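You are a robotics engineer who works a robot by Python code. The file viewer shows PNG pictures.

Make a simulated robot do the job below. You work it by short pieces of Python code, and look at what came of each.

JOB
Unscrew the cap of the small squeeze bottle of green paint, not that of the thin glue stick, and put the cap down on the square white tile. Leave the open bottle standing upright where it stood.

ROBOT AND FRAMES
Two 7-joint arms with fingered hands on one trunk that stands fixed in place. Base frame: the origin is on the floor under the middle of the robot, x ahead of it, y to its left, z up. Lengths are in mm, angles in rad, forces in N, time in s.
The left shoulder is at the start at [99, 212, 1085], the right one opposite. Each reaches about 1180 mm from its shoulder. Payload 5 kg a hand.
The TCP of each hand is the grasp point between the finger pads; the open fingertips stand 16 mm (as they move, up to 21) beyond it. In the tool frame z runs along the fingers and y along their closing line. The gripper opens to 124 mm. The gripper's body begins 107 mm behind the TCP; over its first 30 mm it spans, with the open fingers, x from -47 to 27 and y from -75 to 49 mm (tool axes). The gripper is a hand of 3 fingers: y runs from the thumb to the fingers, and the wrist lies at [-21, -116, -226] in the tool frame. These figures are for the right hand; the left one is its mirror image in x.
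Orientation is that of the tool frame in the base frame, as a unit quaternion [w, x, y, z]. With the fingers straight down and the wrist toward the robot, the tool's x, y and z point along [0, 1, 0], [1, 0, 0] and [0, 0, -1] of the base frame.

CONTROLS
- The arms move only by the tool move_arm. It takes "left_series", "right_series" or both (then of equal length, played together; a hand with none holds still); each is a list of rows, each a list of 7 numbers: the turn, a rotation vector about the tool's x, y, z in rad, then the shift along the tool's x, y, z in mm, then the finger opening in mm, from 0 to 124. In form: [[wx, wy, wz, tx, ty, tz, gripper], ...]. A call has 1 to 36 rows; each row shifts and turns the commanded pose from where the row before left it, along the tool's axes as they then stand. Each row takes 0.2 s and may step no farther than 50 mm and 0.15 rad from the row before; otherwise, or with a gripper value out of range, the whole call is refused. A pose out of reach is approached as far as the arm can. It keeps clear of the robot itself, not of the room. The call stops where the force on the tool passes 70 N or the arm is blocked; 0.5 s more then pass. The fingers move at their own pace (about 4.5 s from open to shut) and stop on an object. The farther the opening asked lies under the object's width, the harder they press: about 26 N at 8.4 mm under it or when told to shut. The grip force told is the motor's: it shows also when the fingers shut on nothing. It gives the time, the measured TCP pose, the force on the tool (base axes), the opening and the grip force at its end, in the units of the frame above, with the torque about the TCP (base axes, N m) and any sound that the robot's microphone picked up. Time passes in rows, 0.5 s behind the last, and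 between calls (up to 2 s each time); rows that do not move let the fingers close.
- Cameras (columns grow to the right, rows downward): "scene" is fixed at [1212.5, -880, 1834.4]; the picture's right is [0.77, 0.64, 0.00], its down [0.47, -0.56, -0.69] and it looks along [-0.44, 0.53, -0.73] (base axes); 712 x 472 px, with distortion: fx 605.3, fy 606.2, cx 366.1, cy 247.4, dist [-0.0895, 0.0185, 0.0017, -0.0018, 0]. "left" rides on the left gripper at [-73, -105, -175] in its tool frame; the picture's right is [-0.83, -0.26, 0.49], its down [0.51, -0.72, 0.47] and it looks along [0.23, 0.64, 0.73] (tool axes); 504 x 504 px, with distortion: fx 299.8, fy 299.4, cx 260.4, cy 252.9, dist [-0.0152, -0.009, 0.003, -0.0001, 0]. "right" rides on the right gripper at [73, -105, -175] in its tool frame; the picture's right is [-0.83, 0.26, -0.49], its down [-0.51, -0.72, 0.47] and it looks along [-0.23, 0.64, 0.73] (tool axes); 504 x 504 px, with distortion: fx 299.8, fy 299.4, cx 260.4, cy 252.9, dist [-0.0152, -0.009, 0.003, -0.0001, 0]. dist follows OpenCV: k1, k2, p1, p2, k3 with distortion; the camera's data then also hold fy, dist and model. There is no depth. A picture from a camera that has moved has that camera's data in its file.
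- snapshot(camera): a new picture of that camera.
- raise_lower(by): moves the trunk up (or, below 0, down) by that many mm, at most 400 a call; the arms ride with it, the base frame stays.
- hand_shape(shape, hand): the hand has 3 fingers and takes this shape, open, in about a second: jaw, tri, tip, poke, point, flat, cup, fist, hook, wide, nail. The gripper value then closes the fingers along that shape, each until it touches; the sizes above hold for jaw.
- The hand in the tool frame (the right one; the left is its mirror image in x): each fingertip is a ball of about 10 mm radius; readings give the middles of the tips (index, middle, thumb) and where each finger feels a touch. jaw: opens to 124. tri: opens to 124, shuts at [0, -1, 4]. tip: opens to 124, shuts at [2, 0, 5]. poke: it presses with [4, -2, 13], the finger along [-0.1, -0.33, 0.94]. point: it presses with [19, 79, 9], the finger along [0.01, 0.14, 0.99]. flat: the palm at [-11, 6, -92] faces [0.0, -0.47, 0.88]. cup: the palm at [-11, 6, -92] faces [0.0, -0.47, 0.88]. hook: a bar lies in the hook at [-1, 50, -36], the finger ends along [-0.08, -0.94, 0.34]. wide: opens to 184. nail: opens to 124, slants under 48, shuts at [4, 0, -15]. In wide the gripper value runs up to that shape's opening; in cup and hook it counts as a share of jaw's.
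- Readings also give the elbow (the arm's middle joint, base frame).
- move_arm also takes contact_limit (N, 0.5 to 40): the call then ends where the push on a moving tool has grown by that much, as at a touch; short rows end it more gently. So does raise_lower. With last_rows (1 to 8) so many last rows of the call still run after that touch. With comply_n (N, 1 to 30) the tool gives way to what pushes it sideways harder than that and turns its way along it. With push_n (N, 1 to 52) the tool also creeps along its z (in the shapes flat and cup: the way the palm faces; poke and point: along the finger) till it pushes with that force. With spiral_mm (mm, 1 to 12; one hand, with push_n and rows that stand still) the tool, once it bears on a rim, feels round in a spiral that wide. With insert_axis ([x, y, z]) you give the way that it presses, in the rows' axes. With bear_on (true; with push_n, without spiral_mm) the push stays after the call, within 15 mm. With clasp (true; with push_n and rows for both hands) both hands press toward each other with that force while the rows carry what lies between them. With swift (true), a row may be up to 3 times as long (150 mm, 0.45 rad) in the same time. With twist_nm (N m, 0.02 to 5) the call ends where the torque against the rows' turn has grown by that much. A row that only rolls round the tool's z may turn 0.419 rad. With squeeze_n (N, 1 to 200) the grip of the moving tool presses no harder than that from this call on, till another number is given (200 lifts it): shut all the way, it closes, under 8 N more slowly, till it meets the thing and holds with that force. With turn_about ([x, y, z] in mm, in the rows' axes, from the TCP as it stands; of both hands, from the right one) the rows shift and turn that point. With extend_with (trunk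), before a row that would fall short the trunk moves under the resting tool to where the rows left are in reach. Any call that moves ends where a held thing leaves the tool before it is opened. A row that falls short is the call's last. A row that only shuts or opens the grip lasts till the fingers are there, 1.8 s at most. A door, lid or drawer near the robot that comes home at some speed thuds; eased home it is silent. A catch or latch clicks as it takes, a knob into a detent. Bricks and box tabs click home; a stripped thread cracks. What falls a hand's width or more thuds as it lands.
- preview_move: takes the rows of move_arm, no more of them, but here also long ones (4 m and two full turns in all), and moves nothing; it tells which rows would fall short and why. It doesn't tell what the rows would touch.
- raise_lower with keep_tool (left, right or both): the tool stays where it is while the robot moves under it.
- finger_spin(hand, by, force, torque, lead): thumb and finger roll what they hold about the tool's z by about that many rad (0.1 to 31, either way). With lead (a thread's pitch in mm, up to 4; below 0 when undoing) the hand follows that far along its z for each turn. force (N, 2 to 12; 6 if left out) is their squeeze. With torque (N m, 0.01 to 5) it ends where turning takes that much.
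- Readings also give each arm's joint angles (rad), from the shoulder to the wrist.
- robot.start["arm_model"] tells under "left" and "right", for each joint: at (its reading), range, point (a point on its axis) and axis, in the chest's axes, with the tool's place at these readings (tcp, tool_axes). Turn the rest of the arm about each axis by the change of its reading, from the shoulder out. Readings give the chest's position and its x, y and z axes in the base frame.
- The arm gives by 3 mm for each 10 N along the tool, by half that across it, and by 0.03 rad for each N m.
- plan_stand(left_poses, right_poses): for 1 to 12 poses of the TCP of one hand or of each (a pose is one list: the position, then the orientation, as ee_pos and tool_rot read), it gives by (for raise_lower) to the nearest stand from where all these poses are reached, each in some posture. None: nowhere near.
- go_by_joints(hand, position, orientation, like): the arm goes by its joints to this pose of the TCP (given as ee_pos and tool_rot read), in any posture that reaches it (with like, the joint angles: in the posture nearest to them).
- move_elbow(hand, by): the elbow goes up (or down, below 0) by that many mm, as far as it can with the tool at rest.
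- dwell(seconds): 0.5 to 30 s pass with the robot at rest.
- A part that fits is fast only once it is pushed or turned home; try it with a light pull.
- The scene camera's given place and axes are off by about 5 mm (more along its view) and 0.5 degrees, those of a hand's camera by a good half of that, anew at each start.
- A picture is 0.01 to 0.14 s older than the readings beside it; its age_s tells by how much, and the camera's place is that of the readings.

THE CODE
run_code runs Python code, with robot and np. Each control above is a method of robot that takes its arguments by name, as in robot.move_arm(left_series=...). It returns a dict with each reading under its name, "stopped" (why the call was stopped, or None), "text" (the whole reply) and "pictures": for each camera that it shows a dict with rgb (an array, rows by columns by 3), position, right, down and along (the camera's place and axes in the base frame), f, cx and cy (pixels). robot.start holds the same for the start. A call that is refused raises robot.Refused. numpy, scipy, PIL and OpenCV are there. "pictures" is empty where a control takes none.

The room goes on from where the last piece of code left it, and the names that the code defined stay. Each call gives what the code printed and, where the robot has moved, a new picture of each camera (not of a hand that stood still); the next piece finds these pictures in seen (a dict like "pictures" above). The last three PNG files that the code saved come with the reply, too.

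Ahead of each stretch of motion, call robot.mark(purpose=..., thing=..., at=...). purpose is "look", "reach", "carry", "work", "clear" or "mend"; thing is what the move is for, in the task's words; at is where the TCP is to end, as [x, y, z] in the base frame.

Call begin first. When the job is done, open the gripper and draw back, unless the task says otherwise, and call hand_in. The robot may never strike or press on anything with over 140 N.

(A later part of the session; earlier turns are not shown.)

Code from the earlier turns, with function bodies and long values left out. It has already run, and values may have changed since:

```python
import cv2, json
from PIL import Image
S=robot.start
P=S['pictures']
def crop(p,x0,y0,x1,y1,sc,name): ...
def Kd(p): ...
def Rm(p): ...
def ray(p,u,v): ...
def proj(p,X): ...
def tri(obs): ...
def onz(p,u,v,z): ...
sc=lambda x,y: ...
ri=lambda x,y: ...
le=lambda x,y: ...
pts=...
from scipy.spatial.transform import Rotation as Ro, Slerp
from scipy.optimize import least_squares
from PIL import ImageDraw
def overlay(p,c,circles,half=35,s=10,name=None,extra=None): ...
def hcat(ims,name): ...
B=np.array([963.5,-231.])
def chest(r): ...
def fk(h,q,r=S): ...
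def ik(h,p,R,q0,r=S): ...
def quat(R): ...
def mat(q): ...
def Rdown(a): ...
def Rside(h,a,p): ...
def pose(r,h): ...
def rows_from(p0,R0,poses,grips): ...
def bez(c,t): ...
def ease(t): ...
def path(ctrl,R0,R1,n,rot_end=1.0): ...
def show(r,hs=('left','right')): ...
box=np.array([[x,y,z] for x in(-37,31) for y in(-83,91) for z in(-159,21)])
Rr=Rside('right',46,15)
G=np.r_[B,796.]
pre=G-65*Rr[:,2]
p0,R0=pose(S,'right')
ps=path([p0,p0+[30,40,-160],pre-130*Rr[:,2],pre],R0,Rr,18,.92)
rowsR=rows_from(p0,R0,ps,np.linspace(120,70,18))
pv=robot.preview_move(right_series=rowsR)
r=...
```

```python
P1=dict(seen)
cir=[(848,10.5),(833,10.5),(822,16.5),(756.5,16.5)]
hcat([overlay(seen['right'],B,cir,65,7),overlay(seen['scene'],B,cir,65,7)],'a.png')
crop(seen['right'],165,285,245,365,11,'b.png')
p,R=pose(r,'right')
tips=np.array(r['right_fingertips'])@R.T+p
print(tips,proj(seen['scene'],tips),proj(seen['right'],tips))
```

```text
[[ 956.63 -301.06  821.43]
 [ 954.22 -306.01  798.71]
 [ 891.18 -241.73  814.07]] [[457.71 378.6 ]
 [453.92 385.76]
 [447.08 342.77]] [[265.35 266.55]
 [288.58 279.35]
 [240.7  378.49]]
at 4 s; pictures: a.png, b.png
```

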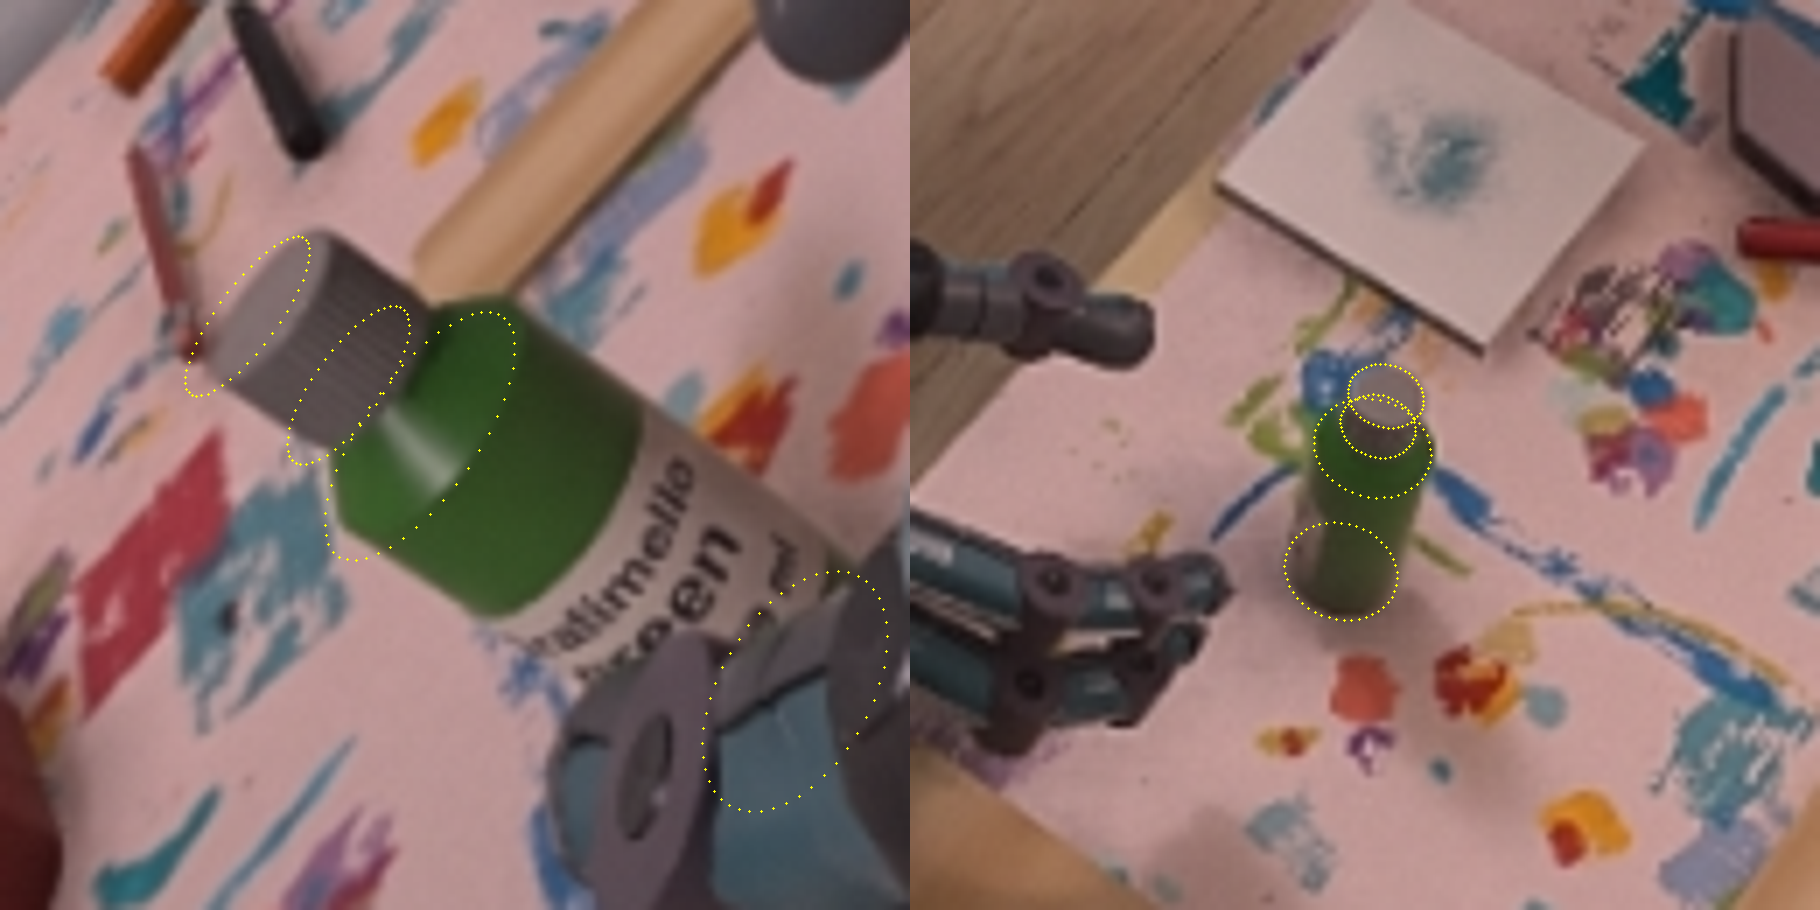

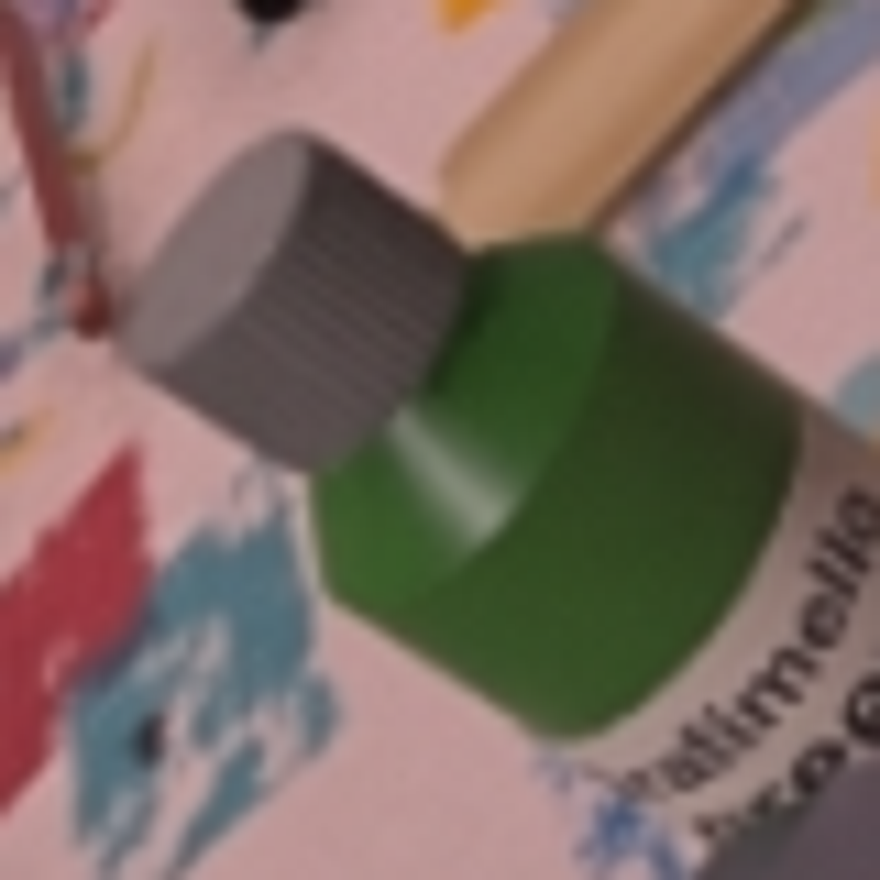

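```python
s=robot.snapshot(camera='right');print(s['text']);pr=s['pictures']['right'];print(pr['position'],P1['right']['position'])
obs=pts['cap']+[(P1['right'],165+215/11-.5,285+254/11-.5)]
print(tri(obs),tri(obs[1:]),tri(obs[2:]))
hcat([overlay(pr,B,cir,45,9),overlay(pr,B+[0,-2],[(847.5,10.3),(832.5,10.3),(823,16.3),(756.5,16.3)],45,9)],'a.png')
```

```text
taken
[ 740.2 -311.2  930. ] [ 740.2 -311.2  930. ]
(array([ 963.95, -231.45,  847.23]), [array([-0.1,  0.4]), array([ 0.8, -0.2]), array([0.4, 1. ]), array([-2.1,  0.8])]) (array([ 964.67, -231.62,  846.6 ]), [array([ 1. , -0.1]), array([0.3, 1. ]), array([-1.4,  0.6])]) (array([ 966.76, -232.44,  845.96]), [array([-0. ,  0.5]), array([-0.2, -0.9])])
at 4 s; pictures: a.png
```

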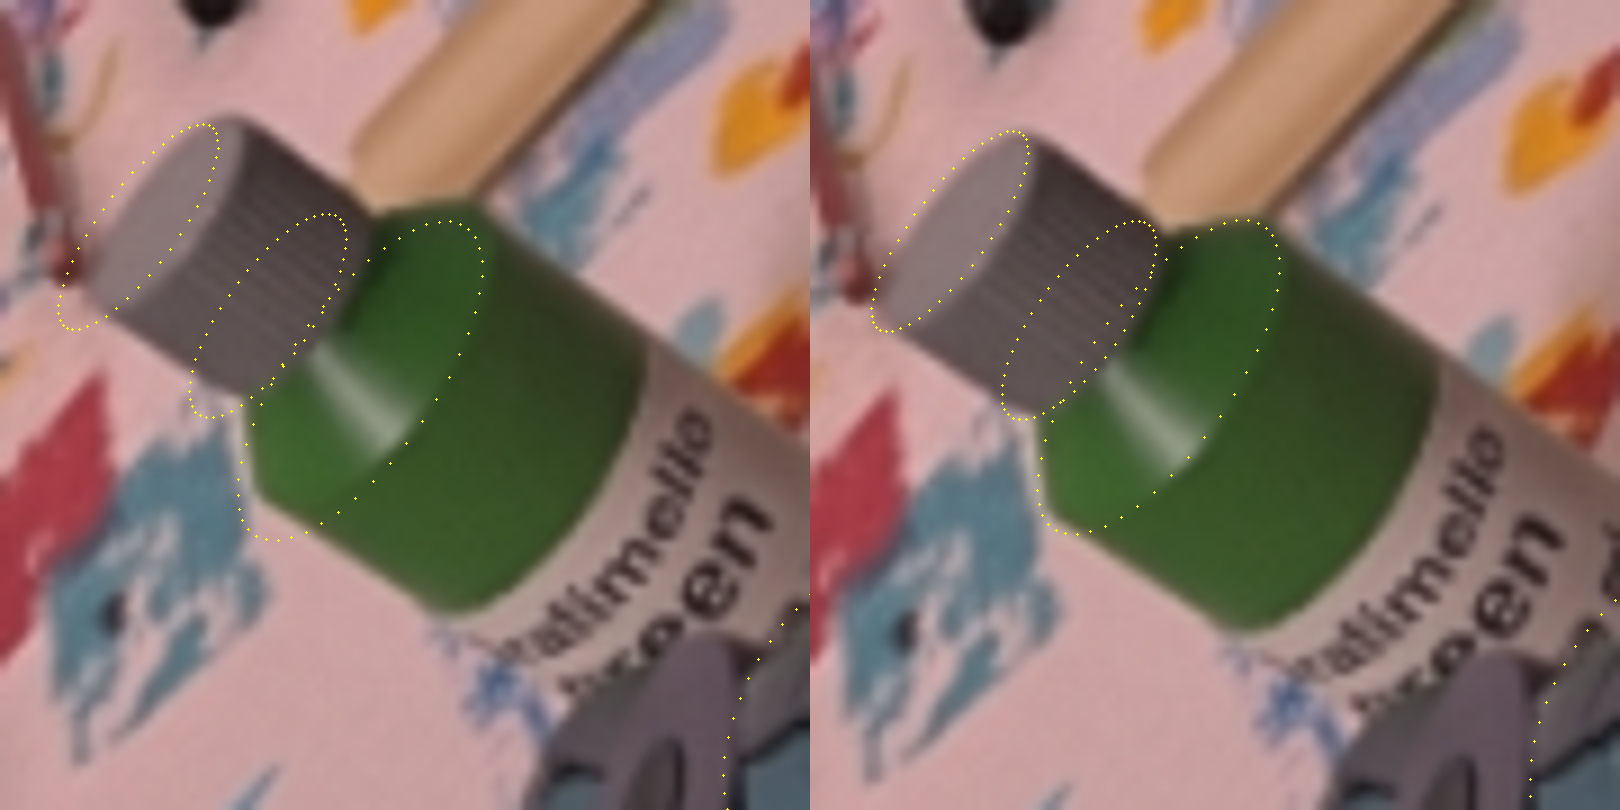

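```python
B=np.array([964.,-232.])
fw=np.array([np.cos(np.radians(46)),np.sin(np.radians(46)),0])
G=np.r_[B,795.5]-3*fw-0.4*Rr[:,1]
p0,R0=pose(r,'right')
ps=path([p0,G],R0,Rr,5)
rows=rows_from(p0,R0,ps,[66,62,58,53,48])
print(robot.preview_move(right_series=rows)['text'],np.array(r['right_fingertips'])@Rr.T+G)
rows+=[[0]*6+[0]]
robot.mark(purpose='reach',thing='small squeeze bottle of green paint',at=G.tolist())
r=robot.move_arm(right_series=rows,squeeze_n=20);show(r,['right']);print(G)
cir=[(847.5,10.3),(832.5,10.3),(823,16.3),(756.5,16.3)]
hcat([overlay(r['pictures']['right'],B,cir,75,6),overlay(r['pictures']['scene'],B,cir,50,9)],'a.png')
```

```text
every row is in reach
right fingertips at the last pose, as now bent (base frame): [[998.0, -260.0, 802.0], [995.0, -266.0, 780.0], [932.0, -201.0, 795.0]] [[ 997.96 -259.74  802.11]
 [ 995.53 -264.7   779.39]
 [ 932.5  -200.41  794.78]]
time: 7.5
right_ee_pos: [961.0, -236.1, 795.8]
right_tool_rot: [-0.237, 0.729, 0.309, 0.562]
right_contact_force: [0.7, -0.4, -1.0]
right_wrist_torque: [0.01, 0.02, -0.02]
right_grip_width: 26.8
right_grasp_force: 19.8
right_shape: jaw
right_fingertips: [[8.8, 23.6, 4.4], [-15.5, 21.1, 4.0], [-0.3, -24.0, 3.2]]
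right_touch: [[9.1, 16.0, 5.5], [-13.8, 13.7, 6.9], [1.3, -16.3, 3.8]]
right_joint angles: [1.028, 0.291, -0.077, 1.641, 0.389, -0.646, 1.358]
right_elbow: [306.5, -346.3, 675.1]
right joints allow a turn about the tool's z of: [2.618, -5.934]
trunk travel left (down, up): [-273.0, 290.0]
chest position: [83.3, -0.6, 1096.6]
chest axes: [[0.8066, 0.0, -0.5911], [0.0, 1.0, 0.0], [0.5911, 0.0, 0.8066]]
[ 961.63 -233.88  795.5 ]
Traceback (most recent call last):
  File "code10", line 13, in <module>
    hcat([overlay(r['pictures']['right'],B,cir,75,6),overlay(r['pictures']['scene'],B,cir,50,9)],'a.png')
                  ~~~~~~~~~~~~~^^^^^^^^^
KeyError: 'right'
at 7 s; pictures: scene, right
```

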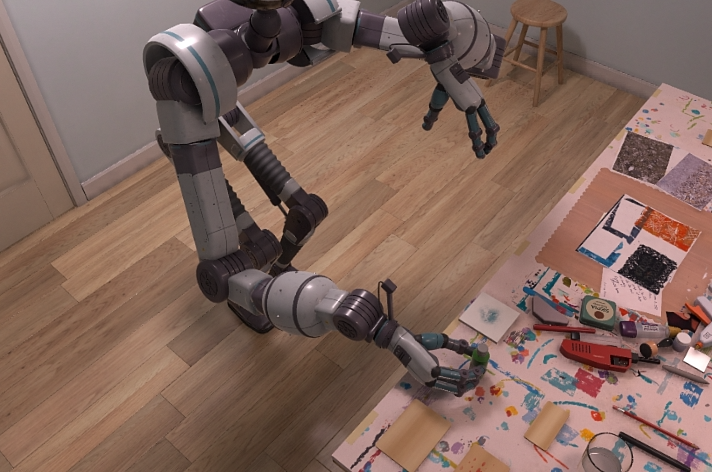

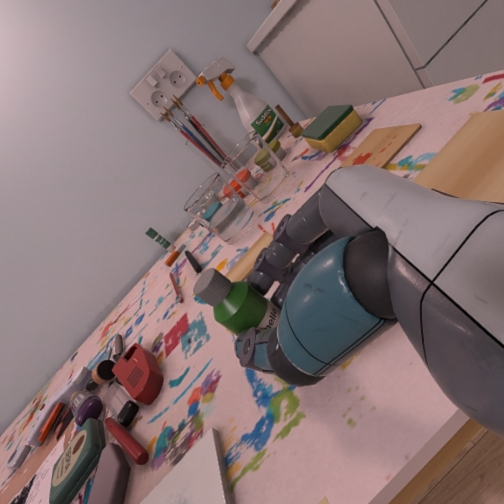

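```python
P2=dict(seen)
hcat([overlay(seen['right'],B,cir,60,7),overlay(seen['scene'],B,cir,35,12)],'a.png')
crop(seen['right'],185,255,285,355,9,'b.png')
p,R=pose(r,'right');print(np.array(r['right_touch'])@R.T+p,np.array(r['right_fingertips'])@R.T+p)
```

```text
[[ 977.79 -241.75  803.22]
 [ 973.04 -243.4   780.72]
 [ 952.09 -221.87  796.06]] [[ 982.45 -247.86  803.23]
 [ 976.1  -250.88  779.83]
 [ 945.88 -217.22  794.65]]
at 7 s; pictures: a.png, b.png
```

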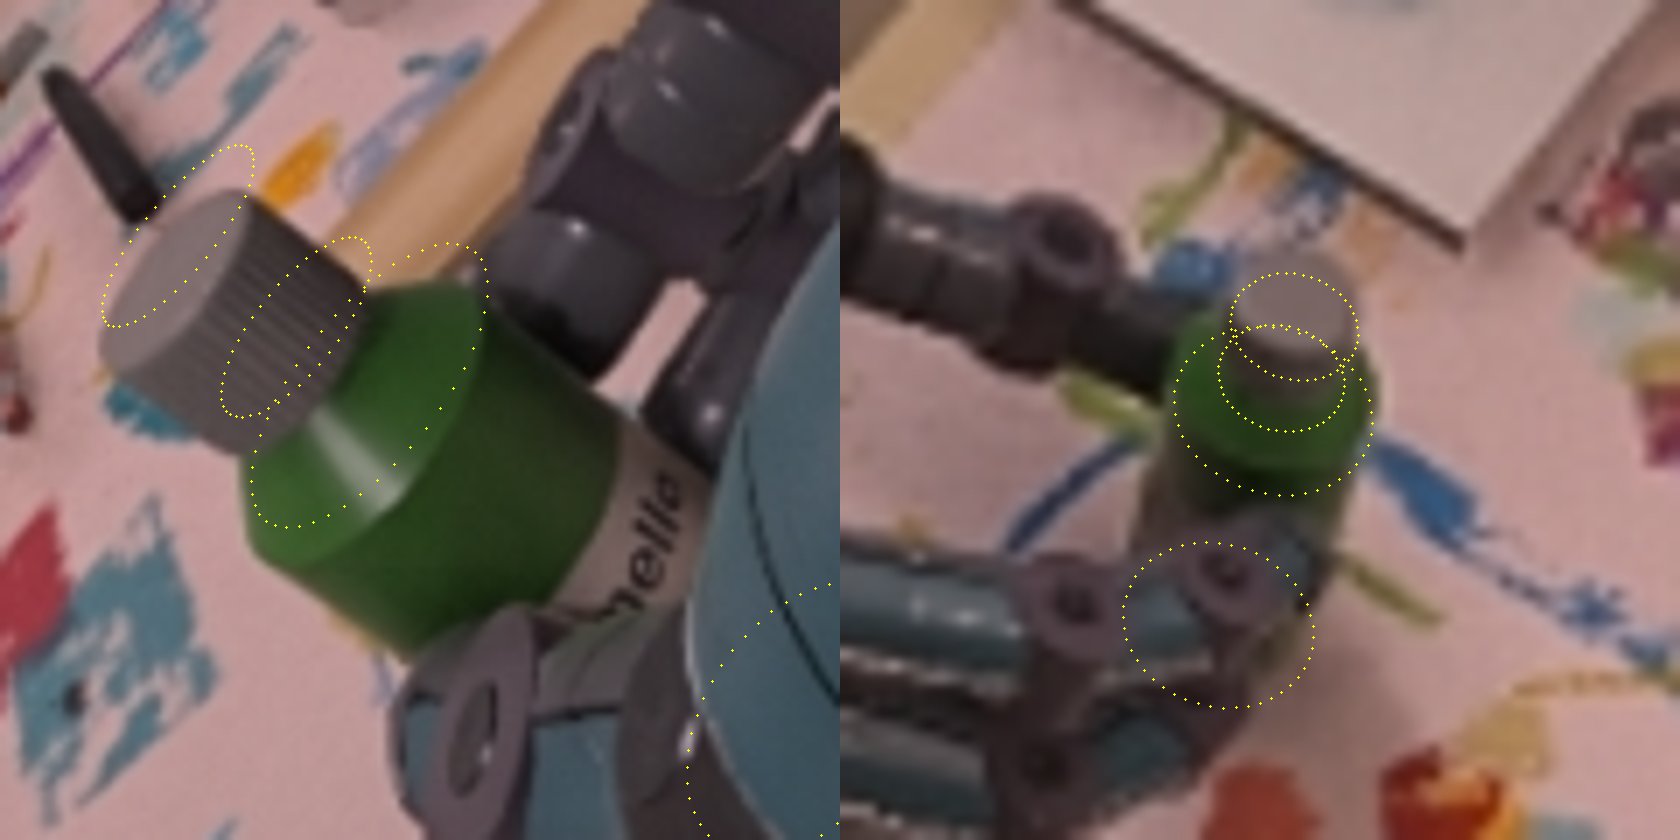

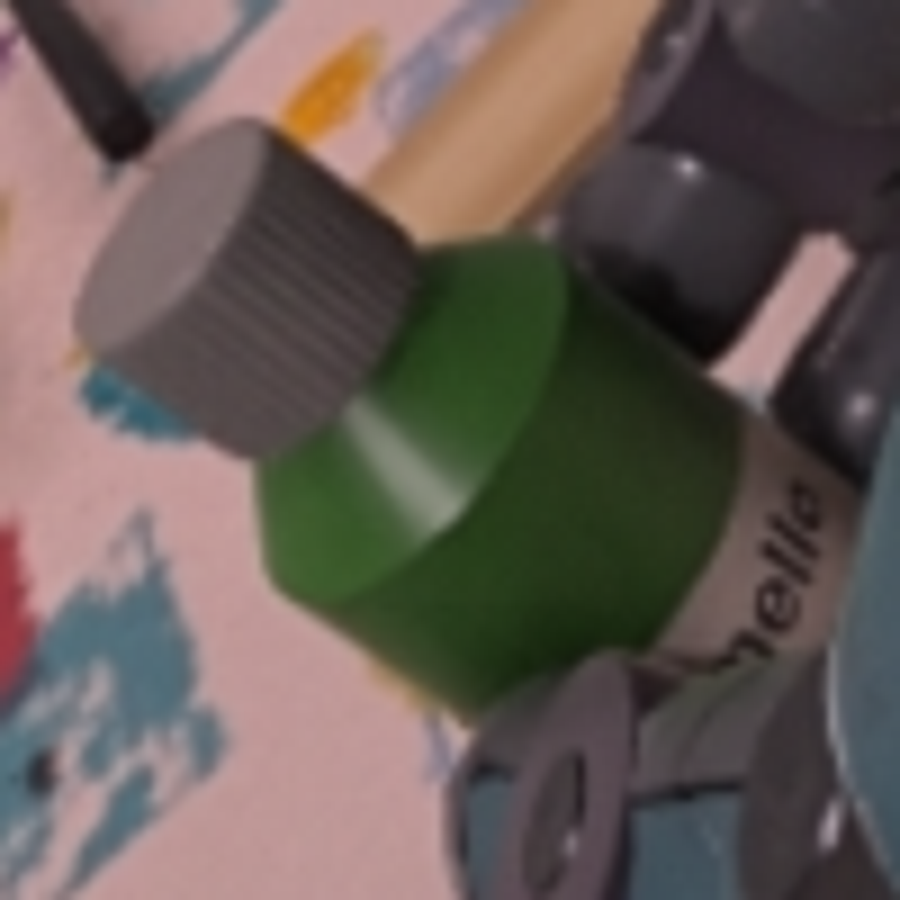

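```python
C=np.array([962.5,-228.5])
robot.mark(purpose='reach',thing='cap of the green paint bottle',at=[C[0],C[1],845.])
r=robot.hand_shape(shape='tip',hand='left');print(r['left_fingertips'],r['left_grip_width'])
p0,R0=pose(r,'left');Rl=Rdown(-45);H=np.r_[C,890.]
psl=path([p0,p0+[110,-110,0],np.r_[C,1000],H],R0,Rl,17,0.85)
rows=rows_from(p0,R0,psl,np.linspace(119,44,17))
pv=robot.preview_move(left_series=rows);print(pv['text'])
if pv['text'].startswith('every'):
    r=robot.move_arm(left_series=rows);show(r);print(H,np.array(quat(Rl)))
```

```text
[[-0.7, 70.9, 3.2], [12.9, -4.7, -54.1], [-0.9, -72.2, 1.6]] 116.3
every row is in reach
left fingertips at the last pose, as now bent (base frame): [[1012.0, -278.0, 887.0], [968.0, -216.0, 946.0], [911.0, -177.0, 888.0]]
time: 12.5
left_ee_pos: [962.1, -228.1, 889.5]
left_tool_rot: [-0.001, 0.924, 0.383, 0.0]
left_contact_force: [0.4, -0.1, 0.6]
left_wrist_torque: [-0.02, 0.02, 0.01]
left_grip_width: 87.1
left_grasp_force: 0.0
left_shape: tip
left_fingertips: [[-0.7, 61.0, 5.8], [12.8, -4.1, -58.4], [0.4, -38.3, 3.3]]
left_joint angles: [2.073, -0.031, -1.173, 0.853, 1.178, -1.138, 0.037]
left_elbow: [573.6, 164.9, 1038.4]
right_ee_pos: [961.0, -235.8, 796.0]
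right_tool_rot: [-0.237, 0.729, 0.309, 0.562]
right_contact_force: [-0.3, 0.5, 0.0]
right_wrist_torque: [0.01, 0.01, 0.03]
right_grip_width: 26.6
right_grasp_force: 19.9
right_shape: jaw
right_fingertips: [[8.8, 23.6, 4.4], [-15.5, 21.1, 4.0], [-0.3, -24.0, 3.2]]
right_touch: [[8.9, 17.2, 5.8], [-14.9, 14.4, 7.0], [1.3, -16.0, 3.4]]
right_joint angles: [1.03, 0.3, -0.086, 1.642, 0.386, -0.642, 1.372]
right_elbow: [308.1, -348.4, 675.0]
left joints allow a turn about the tool's z of: [0.524, -1.571]
trunk travel left (down, up): [-273.0, 290.0]
chest position: [83.4, -0.5, 1096.7]
chest axes: [[0.8066, -0.0001, -0.5911], [0.0001, 1.0, -0.0001], [0.5911, 0.0, 0.8066]]
[ 962.5 -228.5  890. ] [0.   0.92 0.38 0.  ]
at 13 s; pictures: scene, left
```

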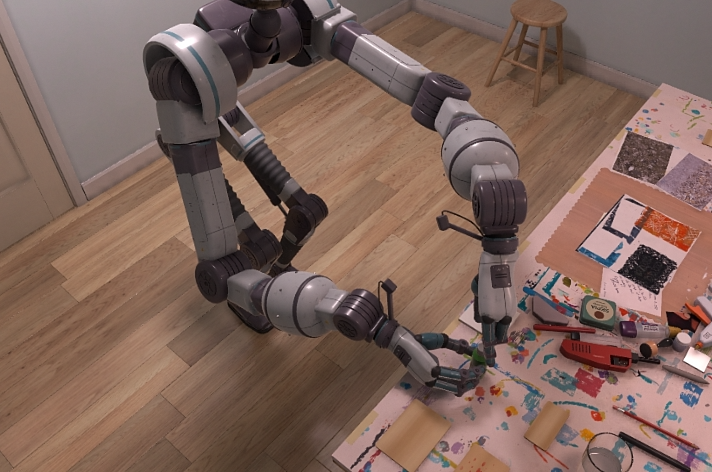

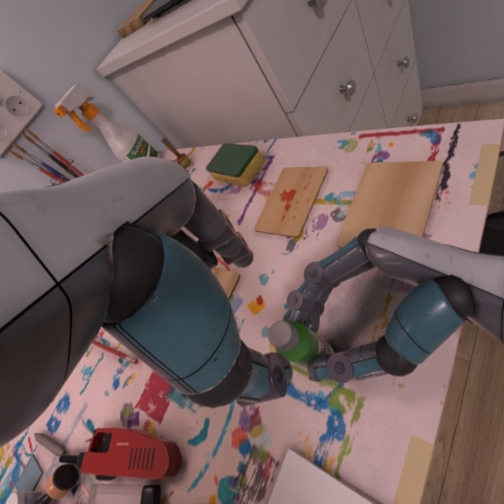

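```python
P3={k:robot.snapshot(camera=k)['pictures'][k] for k in ('left','right','scene')}
hcat([Image.fromarray(P3[k]['rgb']).resize((900,900),Image.BICUBIC) for k in ('left','right')],'a.png')
hcat([overlay(P3['left'],C,cir[:3],40,11),overlay(P3['right'],C,cir[:3],55,8)],'b.png')
print(robot.preview_move(left_series=[[0]*6+[44]])['text'])
```

```text
every row is in reach
left fingertips at the last pose, as now bent (base frame): [[986.0, -252.0, 885.0], [968.0, -216.0, 947.0], [938.0, -204.0, 886.0]]
at 14 s; pictures: scene, left, a.png, b.png
```

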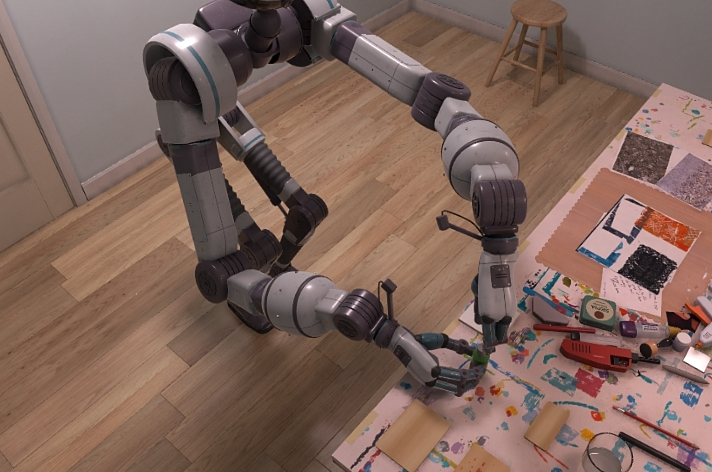

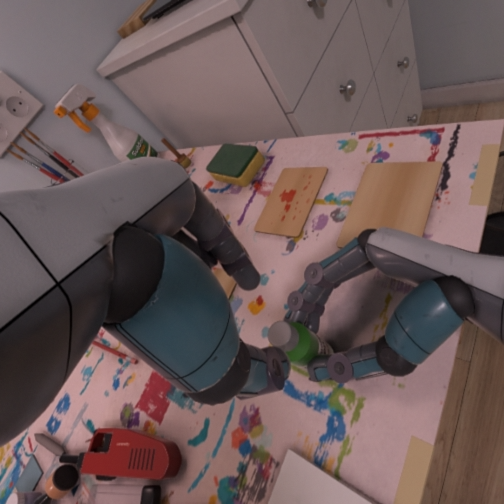

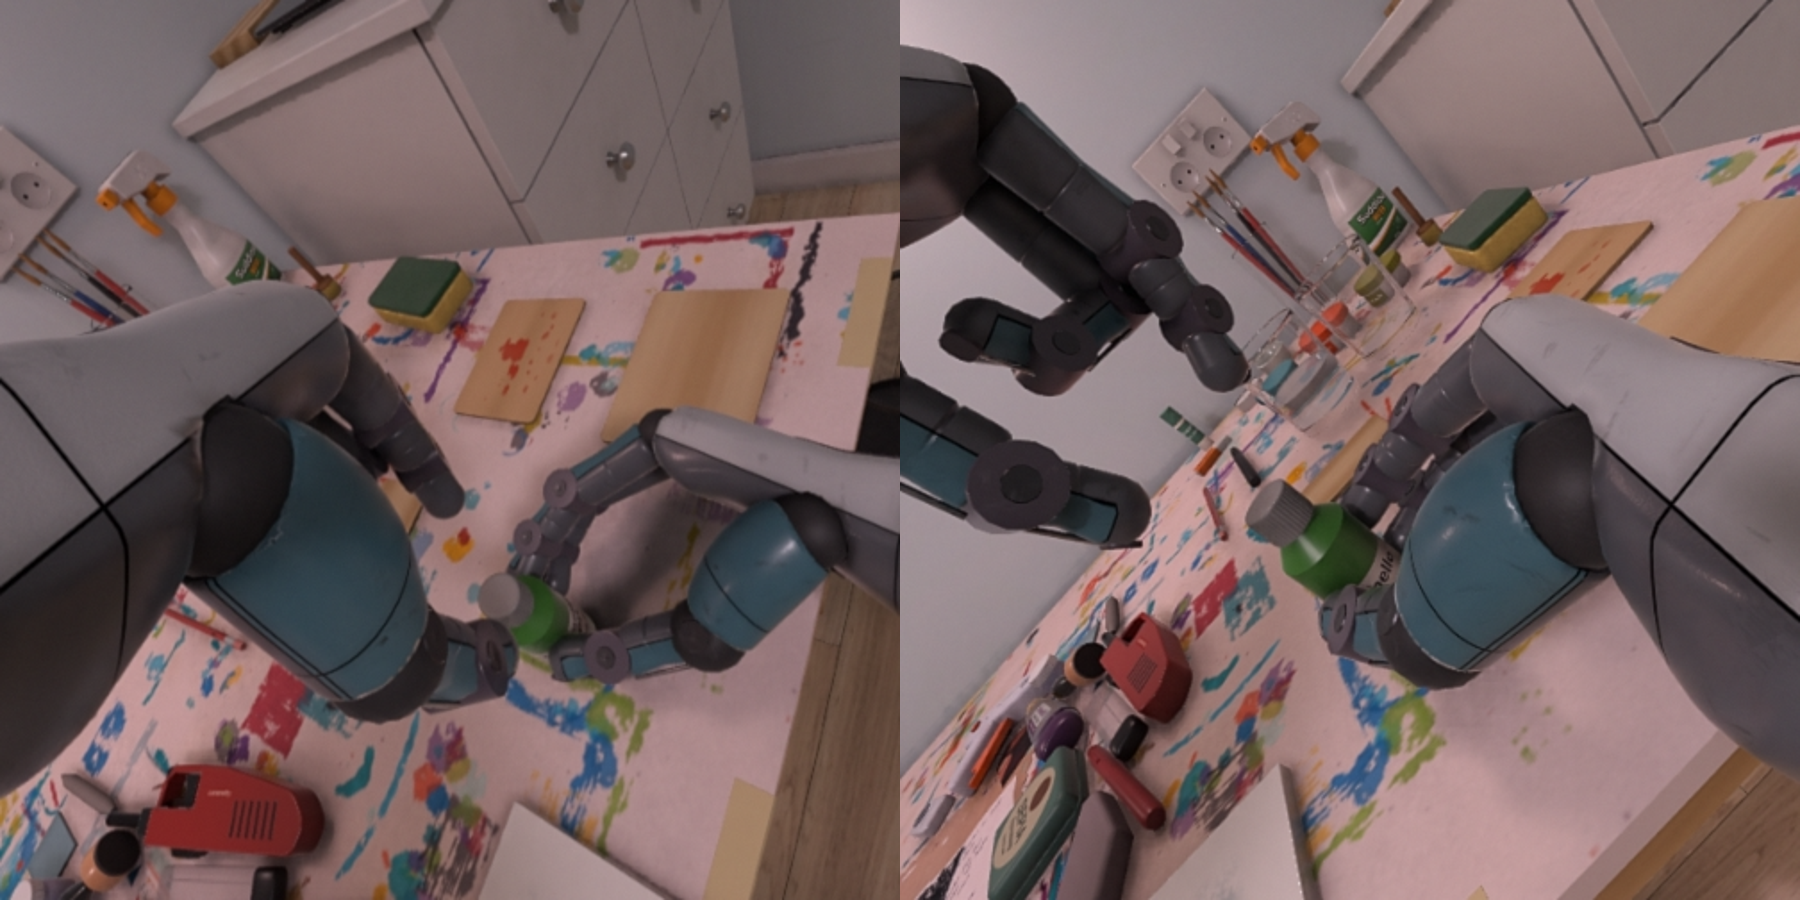

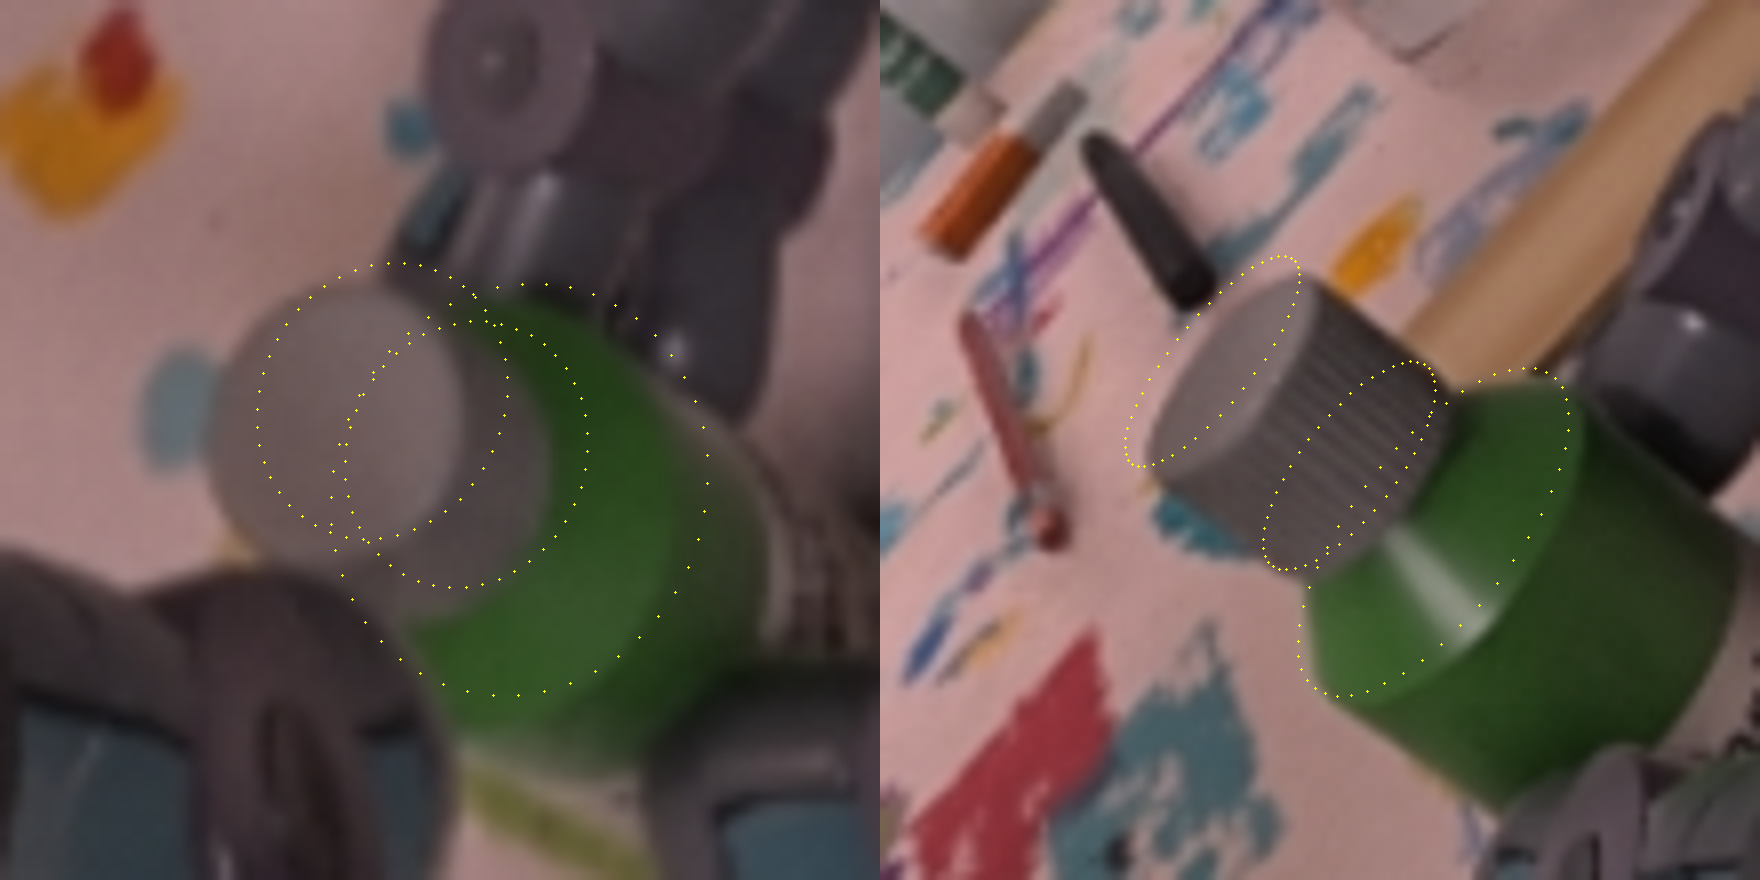

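```python
views=[('scene',P['scene']),('right',P['right']),('left',P['left']),('right',pr),('right',P3['right']),('left',P3['left'])]
X0,X1,Y0,Y1=840,1260,-560,0
gx,gy=np.meshgrid(np.arange(X0,X1),np.arange(Y0,Y1),indexing='ij')
def rect(p,z=756):
    W=np.c_[gx.ravel(),gy.ravel(),np.full(gx.size,z)];uv=proj(p,W).astype(np.float32)
    c=(W-p['position'])@Rm(p).T;bad=(c[:,2]<1)|(np.hypot(c[:,0],c[:,1])/np.maximum(c[:,2],1)>1.4);uv[bad]=-10
    uv=uv.reshape(*gx.shape,2)
    return cv2.remap(np.asarray(p['rgb']),uv[...,0],uv[...,1],cv2.INTER_CUBIC)
RE=[rect(p) for _,p in views]
Image.fromarray(np.vstack([np.hstack(RE[:3]),np.hstack(RE[3:])])).save('a.png')
ref=2
g=cv2.cvtColor(RE[ref],cv2.COLOR_RGB2GRAY)
fe=cv2.goodFeaturesToTrack(cv2.GaussianBlur(g,(0,0),1.5),220,0.01,14,blockSize=9)[:,0].astype(int)
hw,sr=14,12;OB=[]
for fi,(x,y) in enumerate(fe):
    if min(x,y)<hw+sr or y>=g.shape[0]-hw-sr or x>=g.shape[1]-hw-sr: continue
    T=RE[ref][y-hw:y+hw+1,x-hw:x+hw+1]
    if (T.sum(2)==0).any(): continue
    o=[]
    for vi in range(6):
        I=RE[vi][y-hw-sr:y+hw+sr+1,x-hw-sr:x+hw+sr+1]
        if (I.sum(2)==0).any(): continue
        m=cv2.matchTemplate(I,T,cv2.TM_CCOEFF_NORMED);_,mx,_,(a,b)=cv2.minMaxLoc(m)
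        if mx<0.86 or min(a,b)==0 or max(a,b)==2*sr: continue
        da=0.5*(m[b,a-1]-m[b,a+1])/(m[b,a-1]-2*mx+m[b,a+1]);db=0.5*(m[b-1,a]-m[b+1,a])/(m[b-1,a]-2*mx+m[b+1,a])
        o.append((vi,proj(views[vi][1],[X0+y+b+db-sr,Y0+x+a+da-sr,756])[0]))
    if len(o)>=3: OB.append(([X0+y,Y0+x],o))
print(len(OB),np.bincount([v for _,o in OB for v,_ in o]))
def corr(p,d):
    q=dict(p);R=Rm(p);R2=Ro.from_rotvec(d[3:]/1000).as_matrix()@R
    q['position']=p['position']+R.T@d[:3];q['right'],q['down'],q['along']=R2;return q
ci={'scene':0,'right':1,'left':2}
byv=[[(i,uv) for i,(_,o) in enumerate(OB) for v,uv in o if v==vi] for vi in range(6)]
def res(x):
    d=x[:18].reshape(3,6);z=x[18];W=np.c_[x[19:].reshape(-1,2),np.full(len(OB),z)];out=[]
    for vi,(k,p) in enumerate(views):
        if byv[vi]: out.append(((proj(corr(p,d[ci[k]]),W[[i for i,_ in byv[vi]]])-np.array([u for _,u in byv[vi]]))/0.4).ravel())
    out.append((d/np.array([[4,4,8,6,6,6],[2,2,2.5,3.5,3.5,3.5],[2,2,2.5,3.5,3.5,3.5]])).ravel())
    return np.concatenate(out)
x0=np.r_[np.zeros(18),756,np.array([w for w,_ in OB],float).ravel()]
so=least_squares(res,x0,loss='soft_l1',max_nfev=40);D=so.x[:18].reshape(3,6);print(D,so.x[18],np.median(np.abs(so.fun))*.4)
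cc=lambda k,p:corr(p,D[ci[k]])
def org(p,c,circles,half): u,v=proj(p,[c[0],c[1],np.mean([z for z,r in circles])])[0];return np.array([int(u-half),int(v-half)])
ul=org(P3['left'],C,cir[:3],40)+np.array([337,428])/11-.5;ur=org(P3['right'],C,cir[:3],55)+np.array([352,378])/8-.5
print('raw',tri([(P3['left'],*ul),(P3['right'],*ur)]))
print('cal',tri([(cc('left',P3['left']),*ul),(cc('right',P3['right']),*ur)]))
print('start cap',tri([(cc(k,o[0]),o[1],o[2]) for k,o in zip(['scene','right','left','right'],obs)]))
for t in('t1','t2','t3','t4'): print(t,tri([(cc(k,o[0]),o[1],o[2]) for k,o in zip(['scene','right','left'],pts[t])]))
```

```text
126 [ 83 125 122  74  77  51]
[[-0.22  0.54  3.57  2.57 -3.65 -4.05]
 [-0.36 -0.74 -5.    3.14 -4.91  0.29]
 [ 2.7   1.19  6.05 -0.36  1.28  2.85]] 751.9746136659913 0.08524889029804683
raw (array([ 967.97, -226.39,  842.94]), [array([-0. , -0.8]), array([-0.4,  0.9])])
cal (array([ 964.91, -227.12,  844.2 ]), [array([-0. , -0.2]), array([-0.1,  0.2])])
start cap (array([ 967.35, -230.45,  844.2 ]), [array([-0. , -0.3]), array([0.4, 0. ]), array([-0.1,  0. ]), array([0.2, 0.6])])
t1 (array([ 861.73, -139.89,  759.49]), [array([-0., -0.]), array([-0.1,  0.1]), array([-0. , -0.1])])
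t2 (array([ 959.39, -139.8 ,  758.75]), [array([ 0.1, -0.2]), array([0.2, 0. ]), array([0.1, 0.2])])
t3 (array([959.1 , -42.42, 760.32]), [array([-0.1, -0.1]), array([0. , 0.1]), array([-0.2, -0.1])])
t4 (array([861.78, -42.92, 760.38]), [array([-0.2,  0. ]), array([ 0.1, -0.1]), array([-0.2,  0.1])])
at 14 s; pictures: a.png
```

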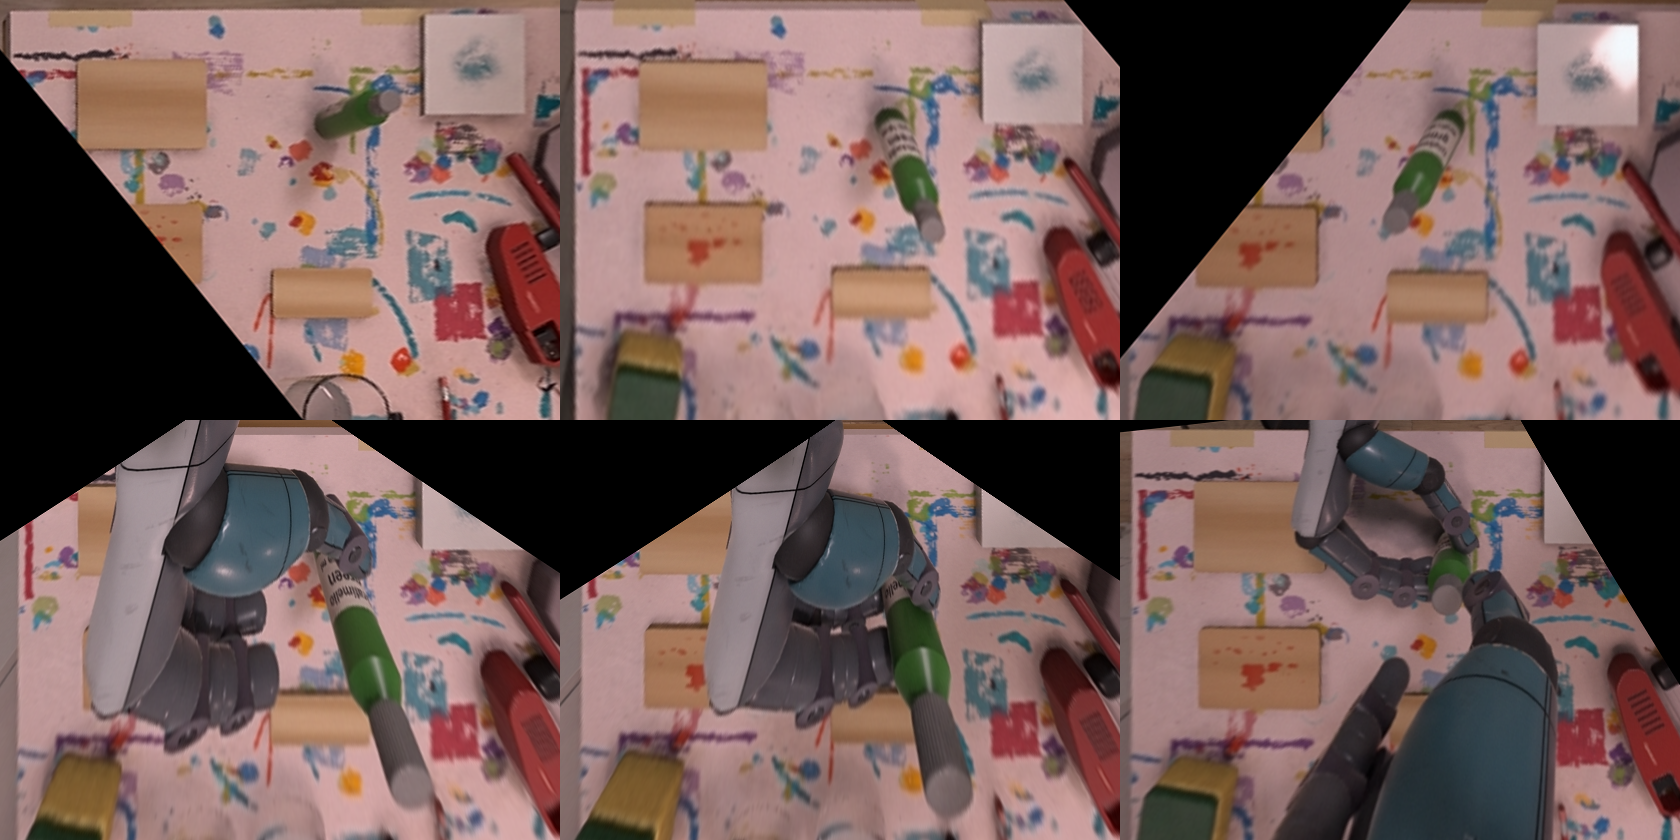

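```python
C=np.array([964.9,-227.1]);cir=[(844.2,10.4),(829,10.4),(819.5,16.4),(798,16.4),(752,16.4)]
pR,RR=pose(r,'right');tipsR=np.array(r['right_fingertips'])@RR.T+pR
tipsL=np.array([[986.,-252,885],[938,-204,886]])
def balls(p,T,box,s):
    x0,y0,x1,y1=box;im=Image.fromarray(p['rgb']).crop(box).resize(((x1-x0)*s,(y1-y0)*s),Image.BICUBIC);d=ImageDraw.Draw(im)
    for c in T:
        v=c-p['position'];v/=np.linalg.norm(v);a=np.cross(v,[0,0,1]);a/=np.linalg.norm(a);b=np.cross(v,a);t=np.linspace(0,6.28,40)[:,None]
        for q in proj(p,c+10*(np.cos(t)*a+np.sin(t)*b)):
            x,y=(q[0]-x0+.5)*s,(q[1]-y0+.5)*s;d.ellipse((x-1,y-1,x+1,y+1),fill=(255,255,0))
    return im
T=np.r_[tipsL,tipsR]
hcat([balls(cc('right',P3['right']),T,(100,175,300,375),4),balls(cc('left',P3['left']),T,(200,245,360,405),5)],'a.png')
hcat([overlay(cc('right',pr),[967.35,-230.45],cir,60,7),overlay(cc('right',P3['right']),C,cir,70,6)],'b.png')
hcat([overlay(cc('left',P3['left']),C,cir,45,8),overlay(cc('scene',P2['scene']),C,cir,30,12)],'c.png')
```

```text
at 14 s; pictures: a.png, b.png, c.png
```

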